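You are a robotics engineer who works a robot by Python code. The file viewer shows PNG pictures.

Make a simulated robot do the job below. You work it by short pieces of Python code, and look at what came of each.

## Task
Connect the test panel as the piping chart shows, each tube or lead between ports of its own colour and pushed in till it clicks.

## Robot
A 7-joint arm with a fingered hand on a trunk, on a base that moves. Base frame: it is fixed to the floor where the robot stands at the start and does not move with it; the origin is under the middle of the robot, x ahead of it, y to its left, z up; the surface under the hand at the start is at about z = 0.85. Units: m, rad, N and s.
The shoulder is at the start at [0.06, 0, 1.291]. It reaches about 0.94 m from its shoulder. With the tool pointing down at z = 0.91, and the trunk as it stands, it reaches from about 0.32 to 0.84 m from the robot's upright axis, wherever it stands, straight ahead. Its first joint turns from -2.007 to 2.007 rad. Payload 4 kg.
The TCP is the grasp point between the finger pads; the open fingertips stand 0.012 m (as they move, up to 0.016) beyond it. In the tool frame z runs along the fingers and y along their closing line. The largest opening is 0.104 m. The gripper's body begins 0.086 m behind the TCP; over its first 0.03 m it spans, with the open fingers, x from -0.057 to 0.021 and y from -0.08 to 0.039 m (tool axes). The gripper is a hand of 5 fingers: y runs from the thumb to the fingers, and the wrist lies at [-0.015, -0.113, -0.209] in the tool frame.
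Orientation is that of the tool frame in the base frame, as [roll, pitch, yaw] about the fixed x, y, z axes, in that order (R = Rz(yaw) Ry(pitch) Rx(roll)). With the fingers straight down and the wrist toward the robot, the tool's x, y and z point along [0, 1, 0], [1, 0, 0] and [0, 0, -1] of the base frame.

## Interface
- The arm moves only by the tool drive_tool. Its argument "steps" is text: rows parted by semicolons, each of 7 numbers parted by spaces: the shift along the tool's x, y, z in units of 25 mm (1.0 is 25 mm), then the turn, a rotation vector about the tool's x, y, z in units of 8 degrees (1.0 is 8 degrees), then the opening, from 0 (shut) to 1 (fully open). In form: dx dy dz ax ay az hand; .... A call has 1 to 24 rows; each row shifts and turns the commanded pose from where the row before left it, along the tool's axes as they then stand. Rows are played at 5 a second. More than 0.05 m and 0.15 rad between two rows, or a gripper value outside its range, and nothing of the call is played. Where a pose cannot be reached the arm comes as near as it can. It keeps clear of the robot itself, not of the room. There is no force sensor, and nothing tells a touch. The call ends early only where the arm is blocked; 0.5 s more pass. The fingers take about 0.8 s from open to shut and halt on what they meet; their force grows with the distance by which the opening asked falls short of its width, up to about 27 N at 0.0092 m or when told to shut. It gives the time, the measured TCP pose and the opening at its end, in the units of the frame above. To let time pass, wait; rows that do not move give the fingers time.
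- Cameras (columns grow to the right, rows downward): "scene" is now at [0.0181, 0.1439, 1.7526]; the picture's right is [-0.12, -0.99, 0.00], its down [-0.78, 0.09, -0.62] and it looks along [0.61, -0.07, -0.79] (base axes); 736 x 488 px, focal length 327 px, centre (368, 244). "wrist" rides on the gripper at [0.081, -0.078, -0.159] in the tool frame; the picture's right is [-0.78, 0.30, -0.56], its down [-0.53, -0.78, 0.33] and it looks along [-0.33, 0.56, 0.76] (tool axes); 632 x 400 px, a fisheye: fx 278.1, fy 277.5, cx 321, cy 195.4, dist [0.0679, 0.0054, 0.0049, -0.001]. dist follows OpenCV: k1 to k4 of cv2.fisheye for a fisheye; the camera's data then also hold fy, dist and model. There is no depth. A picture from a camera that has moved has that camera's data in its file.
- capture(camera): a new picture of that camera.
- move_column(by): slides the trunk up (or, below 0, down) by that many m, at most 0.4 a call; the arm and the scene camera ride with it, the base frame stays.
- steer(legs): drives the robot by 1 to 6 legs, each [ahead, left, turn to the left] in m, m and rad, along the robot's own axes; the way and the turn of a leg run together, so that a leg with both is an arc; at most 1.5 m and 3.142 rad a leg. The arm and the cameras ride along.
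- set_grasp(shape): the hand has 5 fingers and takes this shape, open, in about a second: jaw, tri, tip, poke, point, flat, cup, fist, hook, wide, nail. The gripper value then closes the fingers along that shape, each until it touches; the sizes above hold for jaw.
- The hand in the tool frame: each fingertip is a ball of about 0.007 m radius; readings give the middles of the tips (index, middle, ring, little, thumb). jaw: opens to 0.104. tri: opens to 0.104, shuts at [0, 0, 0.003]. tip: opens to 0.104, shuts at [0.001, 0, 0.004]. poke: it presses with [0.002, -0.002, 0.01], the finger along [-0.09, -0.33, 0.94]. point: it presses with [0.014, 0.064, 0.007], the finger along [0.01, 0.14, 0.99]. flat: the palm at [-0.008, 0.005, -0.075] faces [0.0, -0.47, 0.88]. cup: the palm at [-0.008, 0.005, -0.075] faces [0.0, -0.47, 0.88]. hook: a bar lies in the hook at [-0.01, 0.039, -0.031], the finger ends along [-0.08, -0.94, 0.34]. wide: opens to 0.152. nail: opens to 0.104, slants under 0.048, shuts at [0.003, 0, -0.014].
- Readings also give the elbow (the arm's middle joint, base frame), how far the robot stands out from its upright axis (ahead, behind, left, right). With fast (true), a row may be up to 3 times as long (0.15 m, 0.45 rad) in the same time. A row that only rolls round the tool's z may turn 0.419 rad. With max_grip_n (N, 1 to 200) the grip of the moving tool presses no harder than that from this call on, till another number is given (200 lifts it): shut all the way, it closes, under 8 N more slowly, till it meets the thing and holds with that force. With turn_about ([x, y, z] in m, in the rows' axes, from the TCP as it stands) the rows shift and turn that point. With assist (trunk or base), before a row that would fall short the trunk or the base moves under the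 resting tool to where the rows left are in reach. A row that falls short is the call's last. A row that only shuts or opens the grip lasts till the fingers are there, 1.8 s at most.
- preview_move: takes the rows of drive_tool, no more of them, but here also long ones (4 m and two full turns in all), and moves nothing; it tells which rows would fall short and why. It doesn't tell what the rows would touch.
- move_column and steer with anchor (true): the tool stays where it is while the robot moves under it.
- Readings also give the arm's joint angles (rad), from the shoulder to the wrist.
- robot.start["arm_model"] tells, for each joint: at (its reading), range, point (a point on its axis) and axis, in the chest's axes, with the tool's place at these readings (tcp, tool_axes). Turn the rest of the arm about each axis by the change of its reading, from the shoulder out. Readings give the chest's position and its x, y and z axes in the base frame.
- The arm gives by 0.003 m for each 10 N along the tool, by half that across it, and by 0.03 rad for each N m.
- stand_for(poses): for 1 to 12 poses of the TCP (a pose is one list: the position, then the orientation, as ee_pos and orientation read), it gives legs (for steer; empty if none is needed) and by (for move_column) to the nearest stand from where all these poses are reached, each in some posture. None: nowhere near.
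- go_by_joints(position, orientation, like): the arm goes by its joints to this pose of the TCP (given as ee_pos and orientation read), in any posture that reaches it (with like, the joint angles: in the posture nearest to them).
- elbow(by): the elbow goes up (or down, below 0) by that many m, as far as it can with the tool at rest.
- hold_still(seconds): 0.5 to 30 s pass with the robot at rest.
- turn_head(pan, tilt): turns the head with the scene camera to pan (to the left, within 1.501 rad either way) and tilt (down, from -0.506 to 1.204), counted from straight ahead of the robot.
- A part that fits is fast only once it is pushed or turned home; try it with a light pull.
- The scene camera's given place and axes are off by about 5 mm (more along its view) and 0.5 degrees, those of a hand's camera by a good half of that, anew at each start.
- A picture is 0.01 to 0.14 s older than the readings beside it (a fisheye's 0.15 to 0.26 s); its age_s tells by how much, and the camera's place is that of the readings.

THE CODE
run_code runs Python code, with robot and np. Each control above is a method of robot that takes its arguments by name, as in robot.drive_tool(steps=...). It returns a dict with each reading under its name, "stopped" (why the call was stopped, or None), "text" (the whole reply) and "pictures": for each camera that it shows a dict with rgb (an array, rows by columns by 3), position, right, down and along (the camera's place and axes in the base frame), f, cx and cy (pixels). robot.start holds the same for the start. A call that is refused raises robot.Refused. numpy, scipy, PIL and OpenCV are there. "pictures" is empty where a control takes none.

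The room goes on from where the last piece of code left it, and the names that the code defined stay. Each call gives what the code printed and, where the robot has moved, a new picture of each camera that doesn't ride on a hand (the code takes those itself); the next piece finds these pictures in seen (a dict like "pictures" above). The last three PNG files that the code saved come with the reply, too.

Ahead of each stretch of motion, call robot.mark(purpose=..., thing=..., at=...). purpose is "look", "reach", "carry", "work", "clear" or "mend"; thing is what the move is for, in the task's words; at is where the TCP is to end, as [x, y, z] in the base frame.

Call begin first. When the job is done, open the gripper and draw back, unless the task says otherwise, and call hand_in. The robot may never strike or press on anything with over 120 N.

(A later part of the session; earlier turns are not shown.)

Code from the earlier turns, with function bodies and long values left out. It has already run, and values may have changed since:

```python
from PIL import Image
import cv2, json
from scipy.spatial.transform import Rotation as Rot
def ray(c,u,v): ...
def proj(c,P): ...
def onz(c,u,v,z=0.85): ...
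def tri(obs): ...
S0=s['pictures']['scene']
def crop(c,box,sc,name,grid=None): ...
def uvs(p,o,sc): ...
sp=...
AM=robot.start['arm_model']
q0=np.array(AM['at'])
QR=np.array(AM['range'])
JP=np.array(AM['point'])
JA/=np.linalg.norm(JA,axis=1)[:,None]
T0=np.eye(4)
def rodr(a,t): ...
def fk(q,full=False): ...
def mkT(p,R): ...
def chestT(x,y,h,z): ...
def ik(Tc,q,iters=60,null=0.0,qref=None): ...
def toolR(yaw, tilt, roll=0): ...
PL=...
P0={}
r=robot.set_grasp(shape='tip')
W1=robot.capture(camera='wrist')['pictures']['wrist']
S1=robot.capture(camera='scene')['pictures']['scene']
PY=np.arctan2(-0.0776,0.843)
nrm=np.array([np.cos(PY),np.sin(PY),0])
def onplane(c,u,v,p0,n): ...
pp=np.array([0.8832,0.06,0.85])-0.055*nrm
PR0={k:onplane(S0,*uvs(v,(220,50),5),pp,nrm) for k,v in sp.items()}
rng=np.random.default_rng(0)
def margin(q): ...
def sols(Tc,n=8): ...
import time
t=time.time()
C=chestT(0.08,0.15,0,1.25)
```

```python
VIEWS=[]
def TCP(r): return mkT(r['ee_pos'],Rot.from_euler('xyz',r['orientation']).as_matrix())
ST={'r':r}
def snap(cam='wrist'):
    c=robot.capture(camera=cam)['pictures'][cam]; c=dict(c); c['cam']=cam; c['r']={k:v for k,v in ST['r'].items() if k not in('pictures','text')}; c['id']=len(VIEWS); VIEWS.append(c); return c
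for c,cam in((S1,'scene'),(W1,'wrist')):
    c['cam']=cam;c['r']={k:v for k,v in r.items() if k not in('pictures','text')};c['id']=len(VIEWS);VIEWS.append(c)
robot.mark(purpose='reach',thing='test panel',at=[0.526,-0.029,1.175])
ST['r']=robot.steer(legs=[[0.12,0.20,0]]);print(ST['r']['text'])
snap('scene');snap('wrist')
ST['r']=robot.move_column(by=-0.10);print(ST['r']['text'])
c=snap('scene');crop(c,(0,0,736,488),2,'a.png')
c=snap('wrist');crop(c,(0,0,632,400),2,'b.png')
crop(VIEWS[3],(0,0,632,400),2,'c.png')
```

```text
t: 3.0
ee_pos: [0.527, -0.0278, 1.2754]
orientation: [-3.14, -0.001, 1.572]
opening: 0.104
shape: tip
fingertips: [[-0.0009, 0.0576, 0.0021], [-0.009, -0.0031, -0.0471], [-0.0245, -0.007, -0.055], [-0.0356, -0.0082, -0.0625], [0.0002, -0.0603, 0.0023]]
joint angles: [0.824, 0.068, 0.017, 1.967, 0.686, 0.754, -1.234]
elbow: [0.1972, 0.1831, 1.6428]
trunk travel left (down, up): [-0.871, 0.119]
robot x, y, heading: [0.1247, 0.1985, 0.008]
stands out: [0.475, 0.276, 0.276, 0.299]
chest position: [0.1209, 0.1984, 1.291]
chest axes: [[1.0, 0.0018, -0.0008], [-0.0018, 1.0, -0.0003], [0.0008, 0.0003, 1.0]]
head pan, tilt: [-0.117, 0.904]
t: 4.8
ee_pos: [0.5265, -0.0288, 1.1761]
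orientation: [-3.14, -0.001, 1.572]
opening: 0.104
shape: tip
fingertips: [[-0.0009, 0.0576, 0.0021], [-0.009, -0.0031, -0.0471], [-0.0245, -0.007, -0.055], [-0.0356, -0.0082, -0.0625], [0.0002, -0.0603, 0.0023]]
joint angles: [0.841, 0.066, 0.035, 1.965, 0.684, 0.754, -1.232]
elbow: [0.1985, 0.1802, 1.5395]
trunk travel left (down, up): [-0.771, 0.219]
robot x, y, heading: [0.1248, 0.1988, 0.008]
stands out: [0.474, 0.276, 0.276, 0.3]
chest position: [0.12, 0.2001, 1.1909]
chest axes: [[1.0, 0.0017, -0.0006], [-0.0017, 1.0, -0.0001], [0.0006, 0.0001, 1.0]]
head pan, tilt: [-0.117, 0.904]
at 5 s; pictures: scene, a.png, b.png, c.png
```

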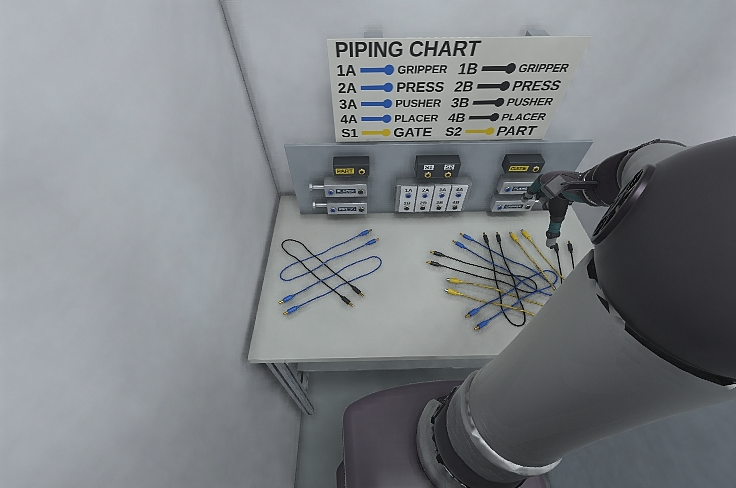

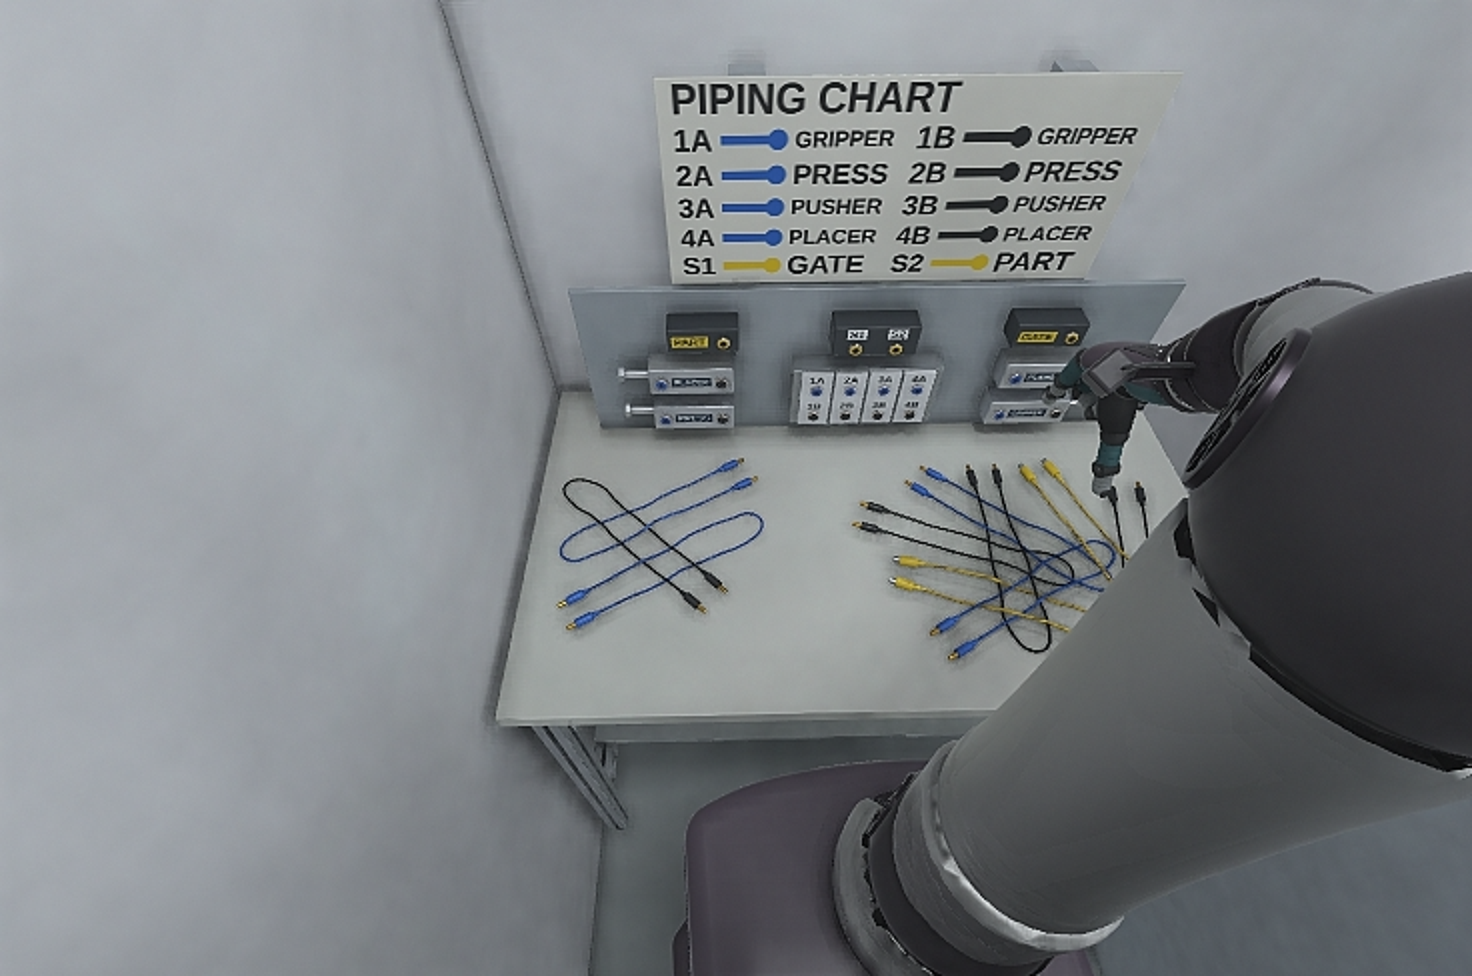

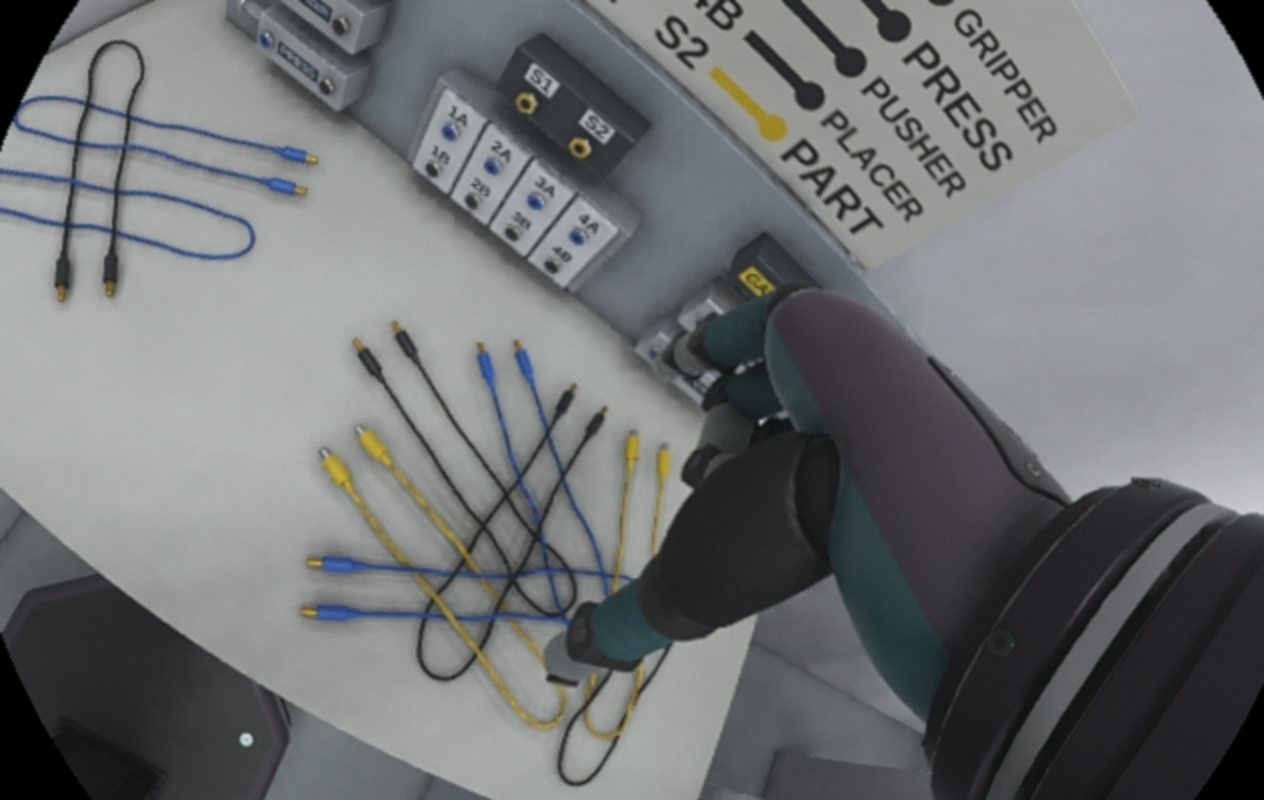

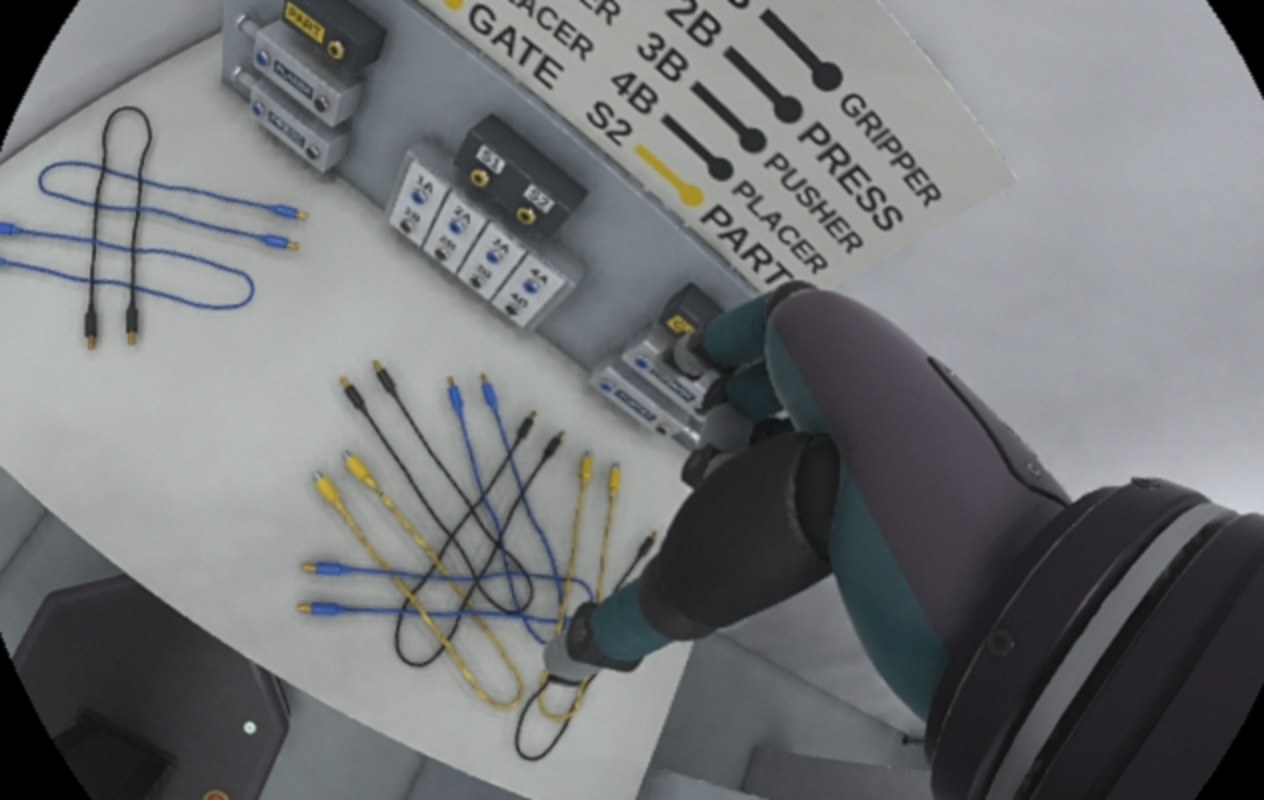

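```python
from scipy.optimize import least_squares
from scipy import ndimage as ndi
def camR(c): 
    return Rot.from_matrix(np.c_[c['right'],c['down'],c['along']]).as_matrix()
CAL={'wrist':np.zeros(6),'scene':np.zeros(6)}
def cc(c,cal=None,d=None):
    x=(CAL if cal is None else cal)[c['cam']]
    if d is not None: x=x+d
    if 'R0' not in c: c['R0']=camR(c)
    R=c['R0'];R2=R@Rot.from_rotvec(x[3:]).as_matrix()
    o=dict(c);o['position']=c['position']+R@x[:3];o['right'],o['down'],o['along']=R2.T;return o
OBS={}
def add(vid,d,o=(0,0),sc=2):
    for k,p in d.items(): OBS.setdefault(k,{})[vid]=uvs(p,o,sc)
add(1,{'S1':(385,14),'S2':(423,44),'1A':(340,47),'4A':(434,120),'4B':(421,150),'1B':(332,80),'GATE':(604,176),'dot':(563,11),'t1':(226,99),'t2':(264,207),'t3':(192,393),'t4':(436,254)})
add(3,{'S1':(479,177),'S2':(526,215),'1A':(419,195),'4A':(531,286),'1B':(408,227),'4B':(512,309),'PART':(336,49),'dot':(691,196),'t1':(293,245),'t2':(345,382),'t3':(304,608),'t4':(531,415)})
OBS['t1'][1]=uvs((233,100),(0,0),2)
add(5,{'S1':(526,103),'S2':(579,148),'1A':(449,132),'4A':(578,237),'1B':(433,169),'4B':(553,266),'dot':(773,127),'t1':(300,190),'t2':(358,345),'t3':(309,612),'t4':(572,388)})
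add(4,{'S1':(855,349),'S2':(895,349),'1A':(816,391),'4A':(916,391),'1B':(813,416),'4B':(909,415),'GATE':(1071,338),'PART':(723,343),'dot':(979,262),'t1':(754,479),'t2':(864,503),'t3':(951,658),'t4':(969,467)})
add(0,{k:sp[k] for k in['S1','S2','1A','4A','1B','4B','GATE','PART']},(220,50),5);add(0,{'dot':(918,461)},(220,50),5)
add(0,{'t1':(584,180),'t2':(811,233),'t3':(950,556),'t4':(1056,152)},(200,200),5)
def BA(OBS,sig=0.4,verbose=True,vs=(0.0004,0.0012)):
    keys=[k for k in OBS if len(OBS[k])>=2];vids=sorted({v for k in keys for v in OBS[k]})
    P=np.array([tri([(cc(VIEWS[v]),*uv) for v,uv in OBS[k].items()])[0] for k in keys])
    byv={v:([i for i,k in enumerate(keys) if v in OBS[k]],np.array([OBS[k][v] for k in keys if v in OBS[k]])) for v in vids}
    nv=len(vids)
    def un(x): return {'wrist':x[:6],'scene':x[6:12]},x[12:12+6*nv].reshape(-1,6),x[12+6*nv:].reshape(-1,3)
    def f(x):
        cal,D,P=un(x);res=[]
        for j,v in enumerate(vids):
            res.append(((proj(cc(VIEWS[v],cal,D[j]),P[byv[v][0]])-byv[v][1])/sig).ravel())
        res=np.concatenate(res);res=np.sign(res)*np.sqrt(2*2*(np.sqrt(1+res**2/2)-1))
        return np.r_[res,x[:3]/0.002,x[3:6]/0.004,x[6:9]/0.005,x[9:12]/0.007,(D/np.array([vs[0]]*3+[vs[1]]*3)).ravel()]
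    so=least_squares(f,np.r_[CAL['wrist'],CAL['scene'],np.zeros(6*nv),P.ravel()],x_scale=0.001)
    cal,D,P=un(so.x);CAL.update({k:v.copy() for k,v in cal.items()})
    cov=np.linalg.inv(so.jac.T@so.jac);sd=np.sqrt(np.diag(cov))
    if verbose:
        print(CAL,sd[:12])
        for j,v in enumerate(vids): print(v,np.round(np.sqrt(np.mean((proj(cc(VIEWS[v],cal,D[j]),P[byv[v][0]])-byv[v][1])**2)),2),D[j])
    for j,v in enumerate(vids): VIEWS[v]['d']=D[j].copy()
    return dict(zip(keys,P)),dict(zip(keys,sd[12+6*nv:].reshape(-1,3)))
PT,SD=BA(OBS)
for k in PT: print(k,PT[k],SD[k])
for c in VIEWS:
    if c['cam']=='wrist':
        T=TCP(c['r']);print(T[:3,:3].T@(c['position']-T[:3,3]),Rot.from_matrix(T[:3,:3].T@camR(c)).as_rotvec())
```

```text
{'wrist': array([ 0.0003, -0.0005,  0.0006, -0.0018,  0.0029,  0.0005]), 'scene': array([-0.0005,  0.0039, -0.004 , -0.006 , -0.0109, -0.0062])} [0.0019 0.0019 0.0019 0.0032 0.0033 0.0027 0.0034 0.0037 0.0028 0.0039 0.0035 0.0031]
0 1.28 [-0.0001 -0.     -0.0001  0.     -0.0007  0.    ]
1 0.67 [-0.     -0.0001 -0.0001  0.001  -0.0003 -0.0002]
3 0.37 [ 0.0004  0.0004  0.     -0.002   0.0015  0.0002]
4 1.53 [ 0.0001  0.      0.     -0.0002  0.0003 -0.0002]
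5 0.5 [-0.0003 -0.0003  0.0001  0.0008 -0.0009  0.0001]
S1 [0.8205 0.1111 1.0543] [0.0033 0.0025 0.0031]
S2 [0.816  0.0557 1.0535] [0.0032 0.0025 0.0031]
1A [0.8266 0.1581 0.9747] [0.0035 0.0026 0.0035]
4A [0.8131 0.0092 0.9749] [0.0034 0.0026 0.0034]
4B [0.812  0.0092 0.9238] [0.0035 0.0027 0.0037]
1B [0.8253 0.1572 0.9229] [0.0036 0.0027 0.0038]
GATE [ 0.7944 -0.1822  1.0695] [0.0037 0.0027 0.0033]
dot [ 0.8552 -0.0477  1.157 ] [0.0031 0.0025 0.0028]
t1 [0.7589 0.256  0.8637] [0.0035 0.0028 0.004 ]
t2 [0.6516 0.111  0.8863] [0.0031 0.0026 0.0043]
t3 [0.4463 0.0385 0.8565] [0.0027 0.0025 0.0032]
t4 [ 0.7424 -0.0781  0.8677] [0.0035 0.0029 0.0042]
PART [0.8369 0.2935 1.0681] [0.0037 0.0027 0.0034]
[ 0.0814 -0.0769 -0.1592] [-0.6752  0.6727  2.5058]
[ 0.0816 -0.077  -0.1582] [-0.6756  0.6689  2.5062]
[ 0.0821 -0.0777 -0.1582] [-0.6763  0.6706  2.5076]
at 5 s; pictures: none, as the robot has not moved
```

```python
del OBS['t2']
PT,SD=BA(OBS,verbose=False)
PY=np.radians(-5.2);nrm=np.array([np.cos(PY),np.sin(PY),0]);lft=np.array([-np.sin(PY),np.cos(PY),0]);UP=np.array([0,0,1.])
def cv_(c): return cc(c,d=c.get('d'))
def rect(c,p0,eu,ev,w,h,res):
    # picture on the plane through p0; eu to the right, ev down
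    us=(np.arange(int(round(w/res)))+.5)*res-w/2;vs=(np.arange(int(round(h/res)))+.5)*res-h/2
    U,V=np.meshgrid(us,vs);P=p0+U[...,None]*eu+V[...,None]*ev
    uv=proj(cv_(c),P.reshape(-1,3)).reshape(*U.shape,2).astype(np.float32)
    return cv2.remap(c['rgb'],uv[...,0],uv[...,1],cv2.INTER_CUBIC)
pc=(PT['1A']+PT['4B'])/2
ims=[rect(VIEWS[v],pc+UP*0.15-lft*0.02,-lft,-UP,0.8,0.55,0.0012) for v in (0,4,2,1,3,5)]
Image.fromarray(np.vstack([np.hstack(ims[:3]),np.hstack(ims[3:])])).save('a.png')
ims=[rect(VIEWS[v],np.array([0.64,0.08,0.857]),-lft,-nrm,1.0,0.5,0.0012) for v in (0,4,1,3,5,2)]
Image.fromarray(np.vstack([np.hstack(ims[:2]),np.hstack(ims[2:4]),np.hstack(ims[4:])])).save('b.png')
```

```text
at 5 s; pictures: b.png
```

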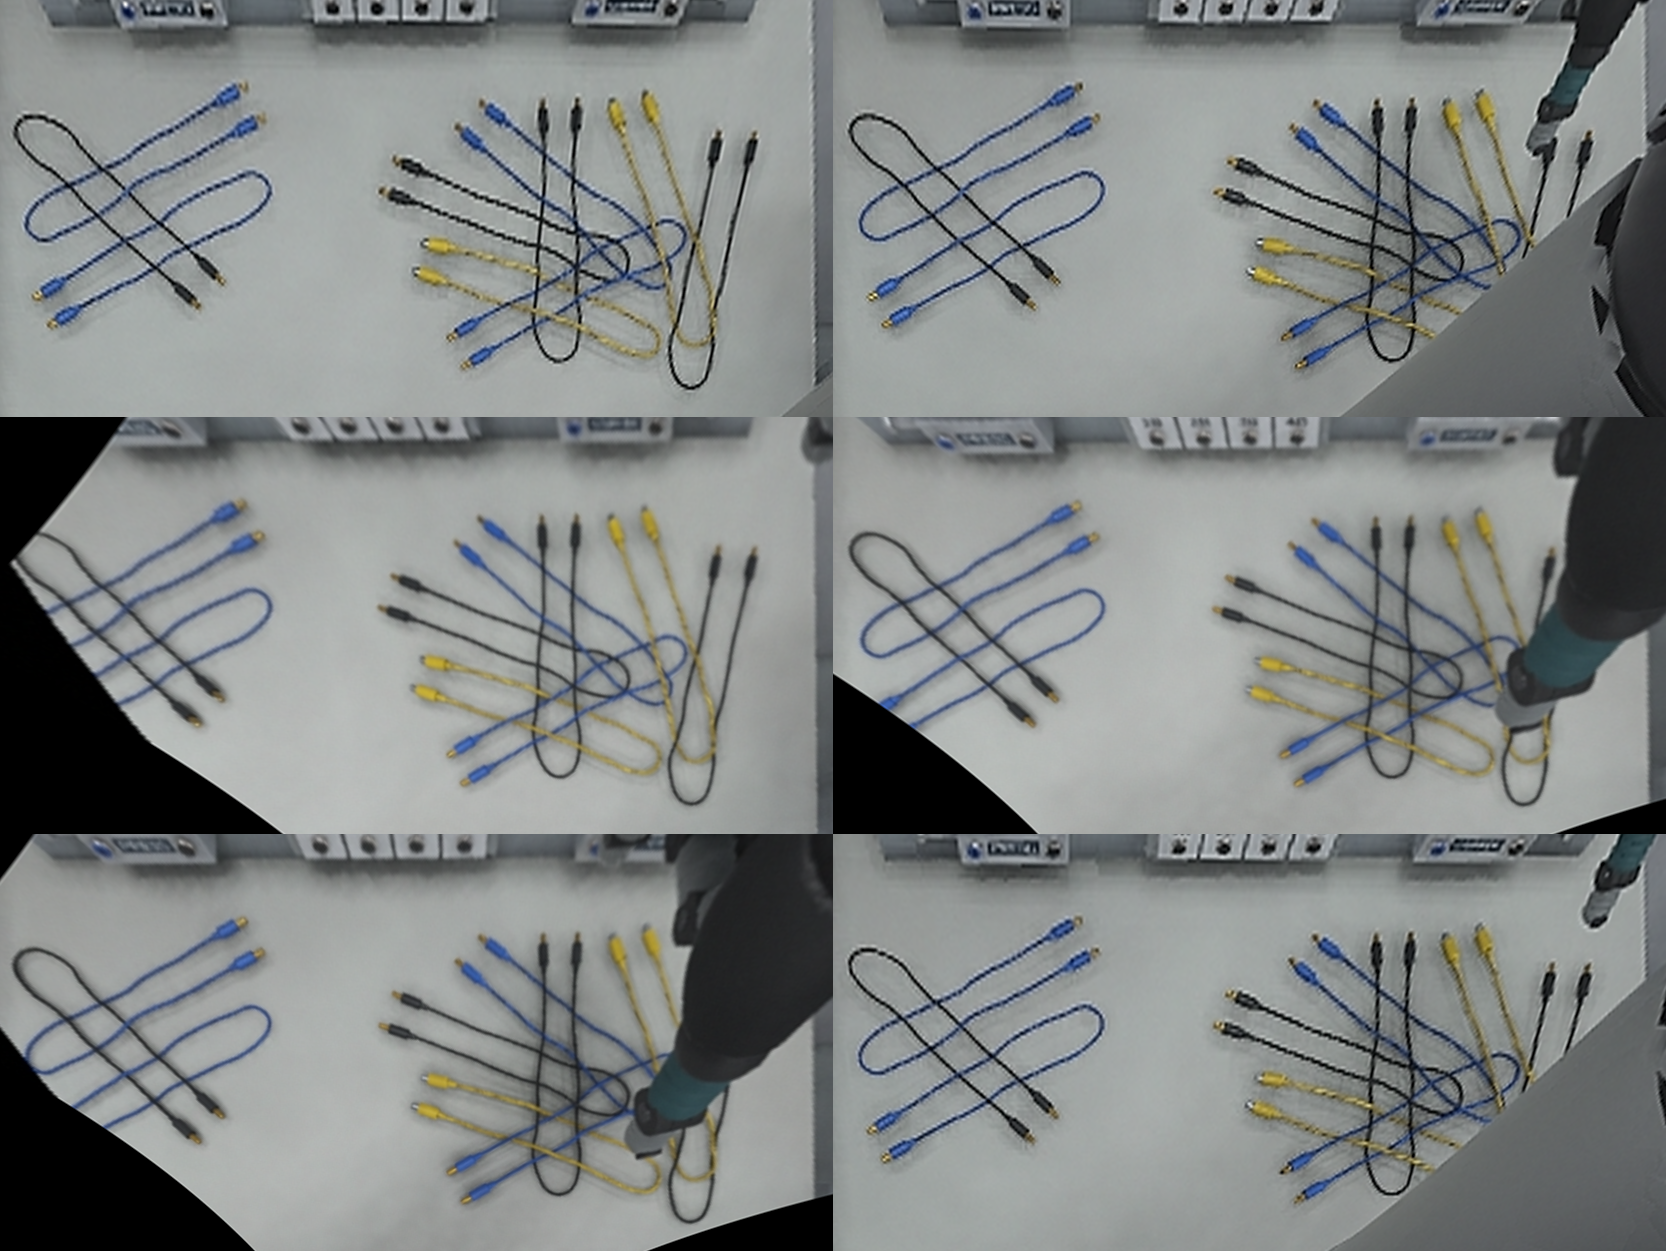

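```python
ims=[rect(VIEWS[v],pc+UP*0.15-lft*0.02,-lft,-UP,0.8,0.55,0.001) for v in (4,1,3,5)]
Image.fromarray(np.vstack([np.hstack(ims[:2]),np.hstack(ims[2:])])).save('a.png')
print(pc,PT)
```

```text
[0.8197 0.0833 0.9491] {'S1': array([0.8208, 0.1109, 1.0542]), 'S2': array([0.8166, 0.0555, 1.0533]), '1A': array([0.8268, 0.1578, 0.9747]), '4A': array([0.8136, 0.0089, 0.9746]), '4B': array([0.8125, 0.0088, 0.9235]), '1B': array([0.8255, 0.1568, 0.923 ]), 'GATE': array([ 0.7957, -0.1827,  1.0688]), 'dot': array([ 0.8558, -0.048 ,  1.1569]), 't1': array([0.759 , 0.2555, 0.864 ]), 't3': array([0.4465, 0.0383, 0.8574]), 't4': array([ 0.7426, -0.0783,  0.8679]), 'PART': array([0.8363, 0.2928, 1.0689])}
at 5 s; pictures: a.png
```

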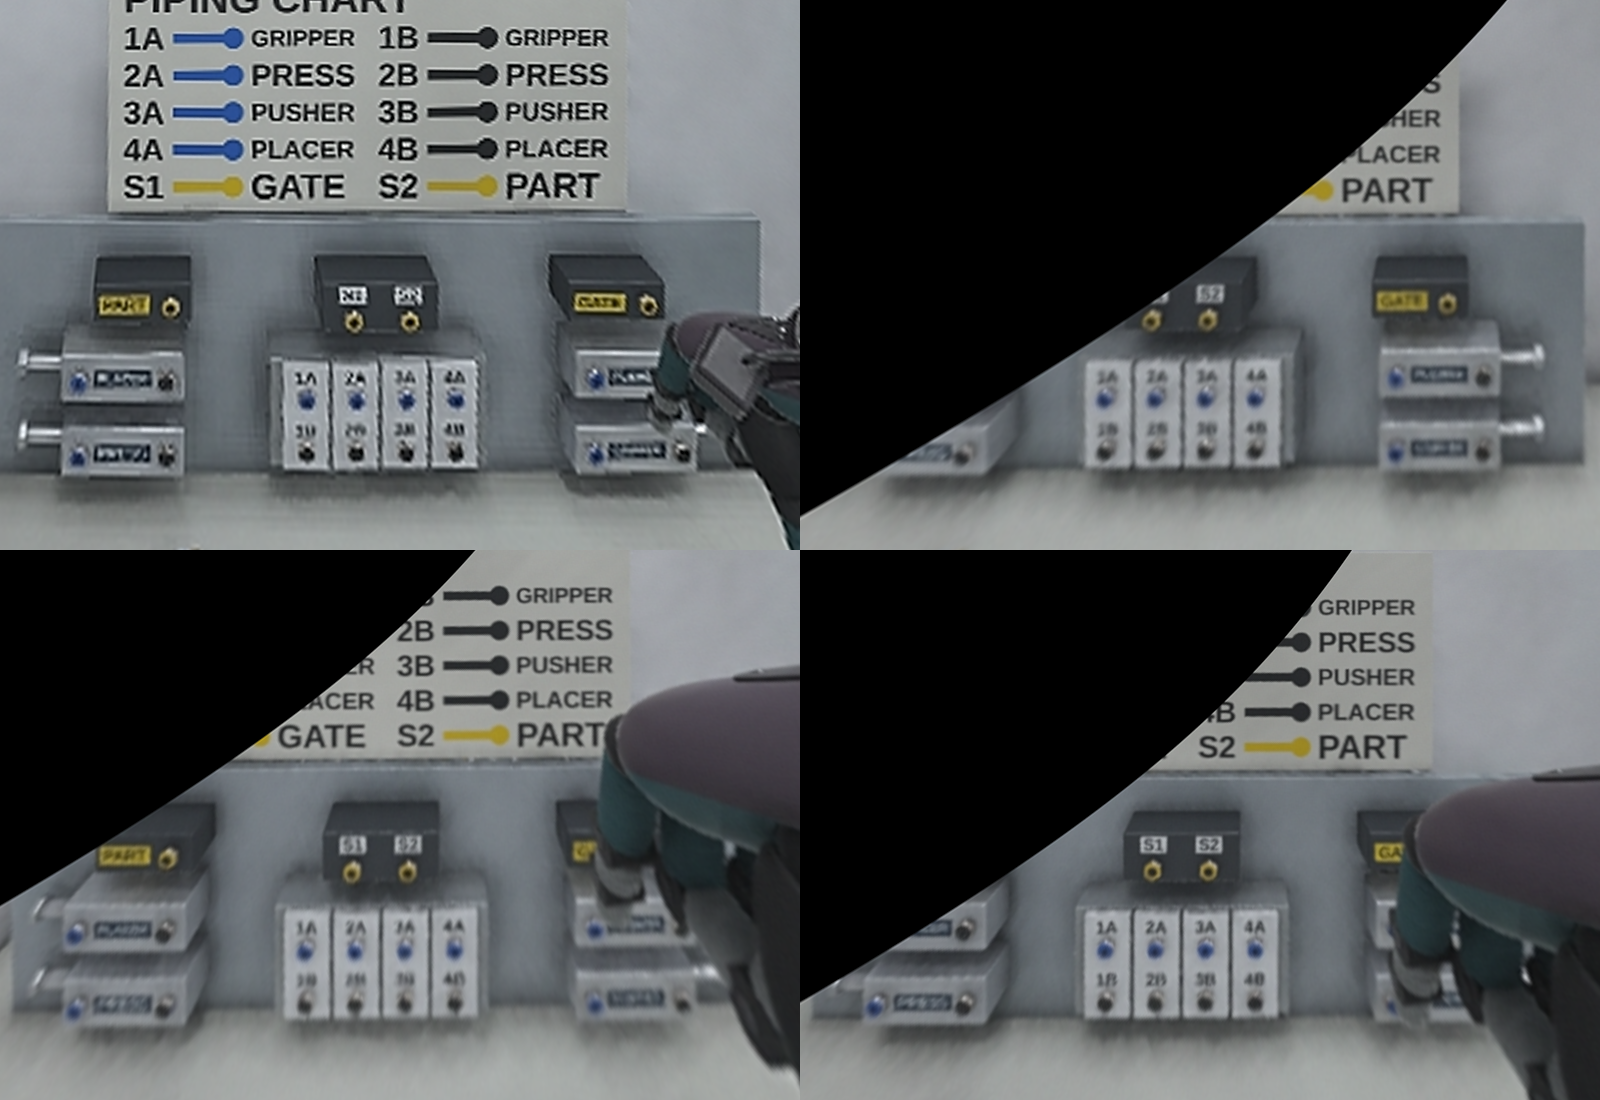

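```python
from PIL import ImageDraw
from scipy.spatial.transform import Slerp
def rotv(R): return Rot.from_matrix(R).as_rotvec()
def chestNow():
    r=ST['r'];return mkT(r['chest position'],Rot.from_matrix(np.array(r['chest axes']).T).as_matrix())
def top(c,cen,w=0.2,h=0.2,res=0.00025,z=0.857,grid=0.01,name=None):
    # top view, base x up, y to the left
    p0=np.array([cen[0],cen[1],z]);a=rect(c,p0,np.array([0,-1.,0]),np.array([-1.,0,0]),w,h,res)
    im=Image.fromarray(a);d=ImageDraw.Draw(im,'RGBA')
    if grid:
        for x in np.arange(np.ceil((cen[0]-h/2)/grid)*grid,cen[0]+h/2,grid):
            v=(cen[0]+h/2-x)/res;d.line([(0,v),(im.width,v)],fill=(255,0,0,50));d.text((2,v-10),'%.2f'%x,fill=(200,0,0))
        for y in np.arange(np.ceil((cen[1]-w/2)/grid)*grid,cen[1]+w/2,grid):
            u=(cen[1]+w/2-y)/res;d.line([(u,0),(u,im.height)],fill=(255,0,0,50));d.text((u+2,2),'%.2f'%y,fill=(200,0,0))
    if name: im.save(name)
    return im
def hcat(ims,name):
    W=sum(i.width for i in ims);H=max(i.height for i in ims);o=Image.new('RGB',(W,H));x=0
    for i in ims:o.paste(i,(x,0));x+=i.width
    o.save(name);return o
hcat([top(VIEWS[v],(0.72,-0.10),0.2,0.2) for v in (5,1)],'a.png')
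TILT=np.radians(32)
Tg=mkT([0.74,-0.122,0.857],toolR(np.radians(-7),TILT))
Tp=Tg@mkT([0,0,-0.11],np.eye(3))
C=chestNow();qn=np.array(ST['r']['joint angles'])
ss=sols(np.linalg.inv(C)@Tp,8);print(Tp,ss)
qt=ss[0]
for t in np.linspace(0,1,9):
    T,pts,_=fk(qn+(qt-qn)*t,True);print((C@T)[:3,3],(C@np.r_[pts[3],1])[:3],(C@np.r_[pts[5],1])[:3])
```

```text
[[ 0.8417 -0.1219  0.526   0.6821]
 [-0.1034 -0.9925 -0.0646 -0.1149]
 [ 0.5299  0.     -0.848   0.9503]
 [ 0.      0.      0.      1.    ]] [array([ 0.0005,  0.9516, -0.5802,  1.7738,  0.9712, -0.1591,  0.6623]), array([-0.2908,  1.2212, -1.0257,  1.7738,  2.018 ,  0.238 , -0.0638])]
[ 0.5259 -0.0276  1.1757] [0.1946 0.1829 1.5403] [ 0.4124 -0.0427  1.3848]
[ 0.5536 -0.0367  1.1459] [0.2248 0.1589 1.5356] [ 0.4374 -0.0513  1.3536]
[ 0.5796 -0.0456  1.1125] [0.2593 0.1417 1.5267] [ 0.4627 -0.0544  1.32  ]
[ 0.6029 -0.0549  1.0769] [0.2966 0.1322 1.5137] [ 0.487  -0.0523  1.2852]
[ 0.6229 -0.0654  1.0411] [0.3349 0.1308 1.4968] [ 0.5095 -0.0455  1.2498]
[ 0.6397 -0.0772  1.0078] [0.3724 0.1374 1.4761] [ 0.5295 -0.0349  1.2149]
[ 0.654  -0.0903  0.9798] [0.4075 0.1517 1.4519] [ 0.5468 -0.0211  1.1812]
[ 0.6675 -0.1035  0.9599] [0.4386 0.1731 1.4245] [ 0.5613 -0.005   1.1493]
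[ 0.6821 -0.1149  0.9503] [0.4642 0.2005 1.3942] [0.5734 0.0127 1.1197]
at 5 s; pictures: a.png
```

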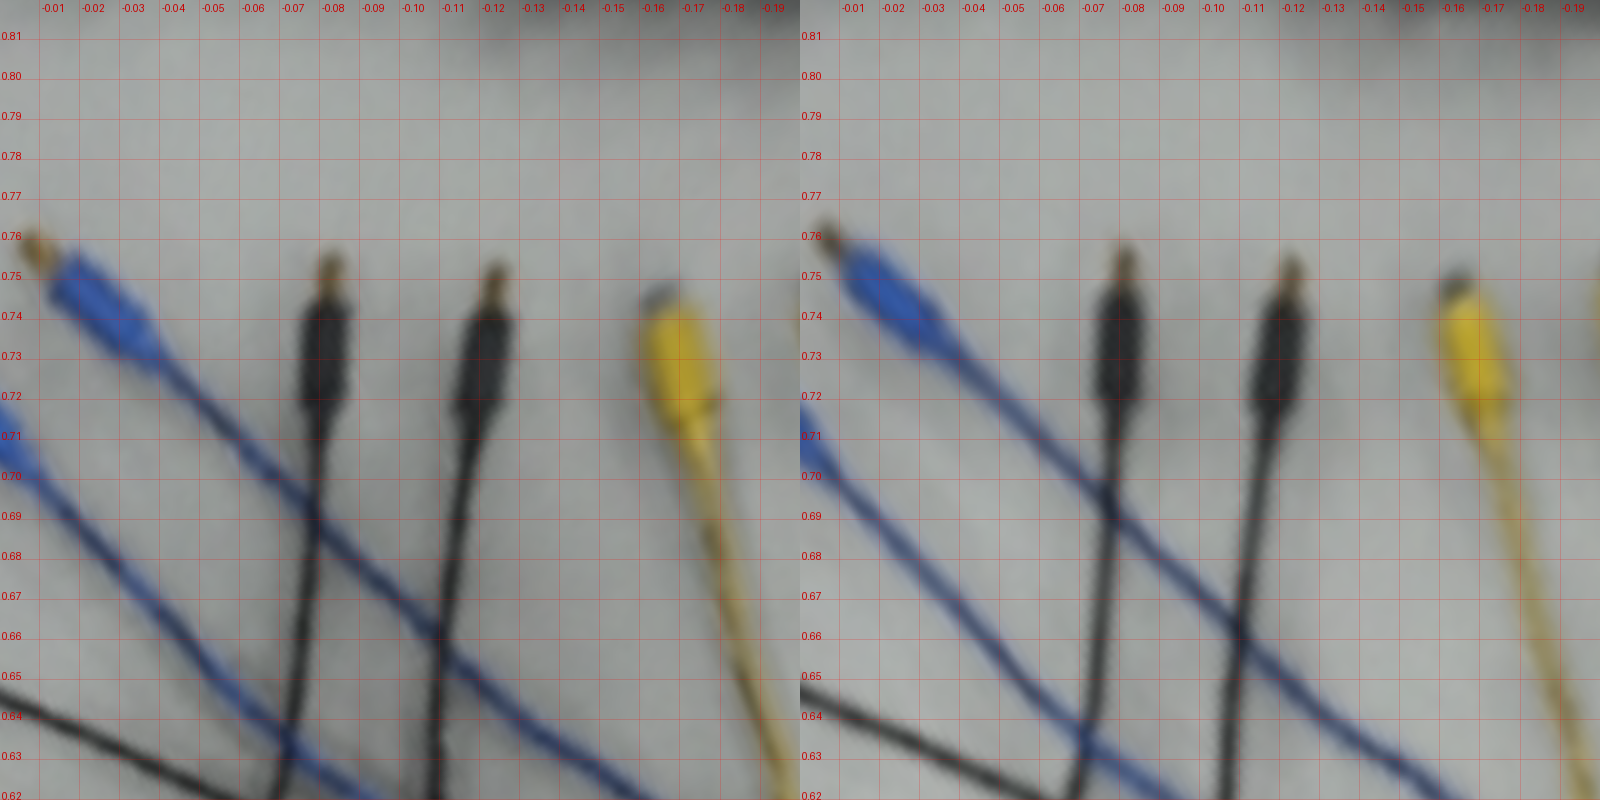

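```python
def ikfix(Tc,q,q3):
    q=np.array(q,float);q[2]=q3
    for it in range(80):
        T,pts,axs=fk(q,True)
        e=np.r_[Tc[:3,3]-T[:3,3],0.3*rotv(Tc[:3,:3]@T[:3,:3].T)]
        if np.linalg.norm(e)<1e-5:break
        J=np.r_[np.cross(axs,T[:3,3]-pts).T,0.3*axs.T];J[:,2]=0
        dq=J.T@np.linalg.solve(J@J.T+1e-4*np.eye(6),e);dq*=min(1,0.3/np.abs(dq).max());q=np.clip(q+dq,QR[:,0]+0.01,QR[:,1]-0.01)
    return q,np.linalg.norm(e)
def rpy(T): return Rot.from_matrix(T[:3,:3]).as_euler('xyz').tolist()
def status():
    r=ST['r'];T=TCP(r);Cm=ST['cmd']
    print('t',r['t'],'tcp',T[:3,3],'err mm',np.round((T[:3,3]-Cm[:3,3])*1000,1),'deg',np.round(np.degrees(rotv(T[:3,:3]@Cm[:3,:3].T)),2),'open',r['opening'],'q',np.round(r['joint angles'],2),'stopped',r['stopped'])
def gojoint(T,like):
    ST['r']=robot.go_by_joints(position=T[:3,3].tolist(),orientation=rpy(T),like=list(map(float,like)));ST['cmd']=T.copy();status()
ST['g']=1.0
Tg=mkT([0.728,-0.121,0.857],toolR(np.radians(-9),TILT))
Tp=Tg@mkT([0,0,-0.11],np.eye(3))
qt,e=ikfix(np.linalg.inv(C)@Tp,[0.4,1.0,-0.1,1.7,1.3,-0.4,0.1],-0.05);print(qt,e)
robot.mark(purpose='reach',thing='black tube plug',at=Tg[:3,3].tolist())
gojoint(Tp,qt)
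print(ST['r']['text'])
c=snap();crop(c,(0,0,632,400),2,'a.png')
top(c,(0.72,-0.10),0.2,0.2,name='b.png')
```

```text
[ 0.3988  0.8331 -0.05    1.8076  1.2095 -0.4894  0.1694] 3.912854739279864e-06
t 7.9 tcp [ 0.6699 -0.1112  0.9496] err mm [-0.5  0.7 -0.7] deg [ 0.08 -0.27  0.03] open 0.104 q [ 0.4   0.83 -0.05  1.82  1.19 -0.49  0.2 ] stopped None
t: 7.9
ee_pos: [0.6699, -0.1112, 0.9496]
orientation: [-3.139, -0.563, -0.158]
opening: 0.104
shape: tip
fingertips: [[-0.0009, 0.0576, 0.0021], [-0.0091, -0.004, -0.0465], [-0.0245, -0.007, -0.055], [-0.0356, -0.0082, -0.0625], [0.0002, -0.0603, 0.0023]]
joint angles: [0.398, 0.831, -0.052, 1.817, 1.187, -0.489, 0.195]
elbow: [0.4168, 0.0983, 1.4263]
trunk travel left (down, up): [-0.771, 0.219]
robot x, y, heading: [0.1248, 0.1988, 0.008]
stands out: [0.573, 0.276, 0.276, 0.38]
chest position: [0.1222, 0.1985, 1.1914]
chest axes: [[1.0, 0.0017, -0.0015], [-0.0017, 1.0, 0.0001], [0.0015, -0.0001, 1.0]]
head pan, tilt: [-0.117, 0.904]
at 8 s; pictures: scene, a.png, b.png
```

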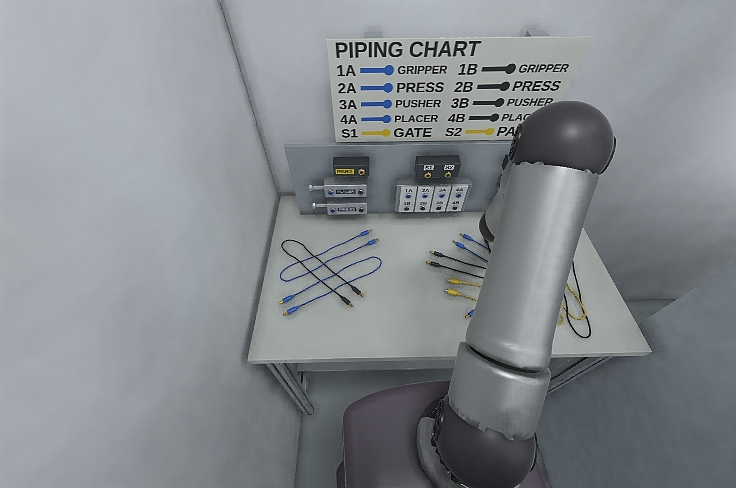

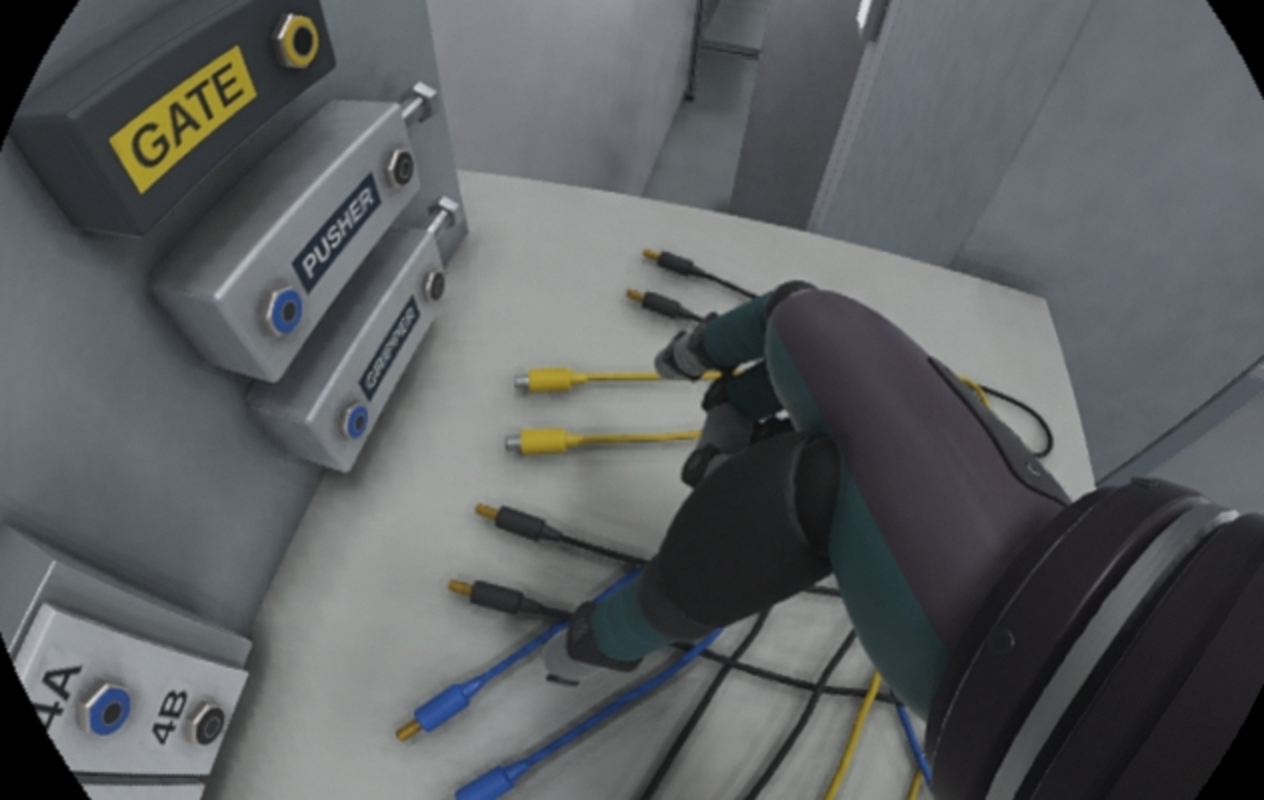

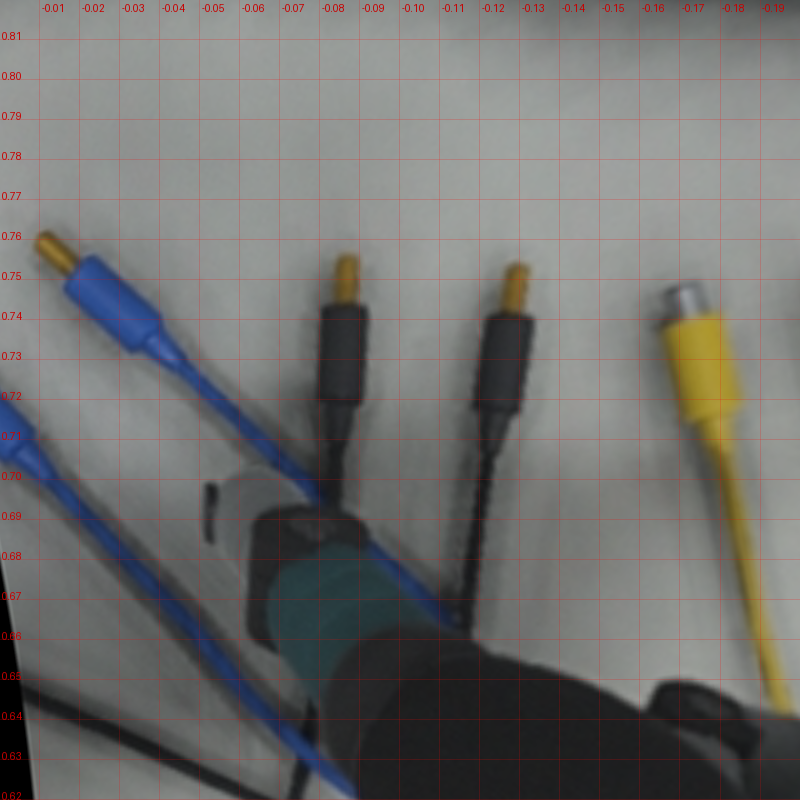

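```python
def PF(n,l,z): return n*nrm+l*lft+z*UP
def toPF(p): return np.array([p@nrm,p@lft,p[2]])
n0=pc@nrm;l0=pc@lft;print(n0,l0)
# label seeds from the rectified picture (px of view 3 -> plane), depth to be found
def seed(u,v,vid=3,dn=0.008):
    p=pc+UP*0.15-lft*0.02-lft*(u-400)*0.001-UP*(v-275)*0.001
    o=cv_(VIEWS[vid])['position'];d=p-o
    return o+d*(n0+dn-o@nrm)/(d@nrm)
FE={}
for k,u,v in[('lS1',353,296),('lS2',408,296)]: FE[k]=dict(P=seed(u,v,3,0.003),w=0.03,h=0.022)
FE['lPART']=dict(P=seed(124,306,3,0.003),w=0.056,h=0.024)
FE['lGATE']=dict(P=seed(603,301,1,0.003),w=0.056,h=0.024)
FE['lPUSH']=dict(P=seed(639,374,1,0.005),w=0.062,h=0.022);FE['lGRIP']=dict(P=seed(639,448,1,0.005),w=0.062,h=0.022)
FE['lPLAC']=dict(P=seed(122,380,3,0.005),w=0.062,h=0.022);FE['lPRES']=dict(P=seed(122,454,3,0.005),w=0.062,h=0.022)
for i in range(4):
    FE['l%dA'%(i+1)]=dict(P=seed(306+49.5*i,377,3,0.005),w=0.03,h=0.018);FE['l%dB'%(i+1)]=dict(P=seed(306+49.5*i,429,3,0.005),w=0.03,h=0.018)
dch=PT['dot']@nrm-n0
for k,u,v,w in[('cPART',555,186,0.08),('cS2',415,186,0.05),('cPLAC',565,150,0.1),('c4B',415,150,0.05),('cPUSH',565,115,0.1),('cPRES',565,80,0.1),('cGRIP',565,46,0.1),('cGATE',322,186,0.09),('c3B',415,115,0.05)]: FE[k]=dict(P=seed(u,v,3,dch),w=w,h=0.032)
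def gray(a): return a.astype(np.float32).mean(2)
def resol(c,P):
    c2=cv_(c);u=proj(c2,np.array([P,P+0.001*lft,P+0.001*UP]));return np.linalg.svd(u[1:]-u[0])[1]
def inview(c,P,m=8):
    u=proj(cv_(c),P);h,w=c['rgb'].shape[:2]
    ok=m<u[0]<w-m and m<u[1]<h-m and (P-c['position'])@c['along']>0
    if c['cam']=='wrist': ok=ok and np.hypot(u[0]-321,u[1]-195)<335
    return ok
def match(k,v,ref,mar=0.008,res=0.0004):
    f=FE[k];P=f['P'];eu,ev=f.get('eu',-lft),f.get('ev',-UP)
    t=gray(rect(VIEWS[ref],f.get('Pref',P),eu,ev,f['w'],f['h'],res));a=gray(rect(VIEWS[v],P,eu,ev,f['w']+2*mar,f['h']+2*mar,res))
    r1=resol(VIEWS[v],P)[1];r0=resol(VIEWS[ref],P)[1]
    sg=np.sqrt(max((0.7/r1)**2-(0.7/r0)**2,0))*0.001/res
    if sg>0.3:t=cv2.GaussianBlur(t,(0,0),sg,borderType=cv2.BORDER_REFLECT)
    m=cv2.matchTemplate(a,t,cv2.TM_CCOEFF_NORMED);j,i=np.unravel_index(m.argmax(),m.shape)
    if not(0<i<m.shape[1]-1 and 0<j<m.shape[0]-1):return None,0
    di=0.5*(m[j,i-1]-m[j,i+1])/(m[j,i-1]-2*m[j,i]+m[j,i+1]);dj=0.5*(m[j-1,i]-m[j+1,i])/(m[j-1,i]-2*m[j,i]+m[j+1,i])
    Q=P+eu*(i+di-(m.shape[1]-1)/2)*res+ev*(j+dj-(m.shape[0]-1)/2)*res
    return proj(cv_(VIEWS[v]),Q),m[j,i]
REF={'lGATE':6,'lPUSH':6,'lGRIP':6,'lPART':3,'lPLAC':3,'lPRES':5,'cGATE':3}
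add(6,{'GATE':(302,41),'4A':(112,712),'4B':(209,726)})
PT,SD=BA(OBS,sig=0.7,verbose=False)
ims=[]
for k in FE:
    FE[k]['ref']=REF.get(k,5);ims.append(Image.fromarray(rect(VIEWS[FE[k]['ref']],FE[k]['P'],-lft,-UP,FE[k]['w'],FE[k]['h'],0.0007)))
hcat(ims,'a.png');print(CAL)
```

```text
0.8087345116625707 0.15728278074522353
{'wrist': array([ 0.0006,  0.001 ,  0.0002, -0.004 ,  0.0044,  0.001 ]), 'scene': array([-0.0012,  0.0033, -0.0033, -0.0074, -0.0081, -0.0057])}
at 8 s; pictures: a.png
```

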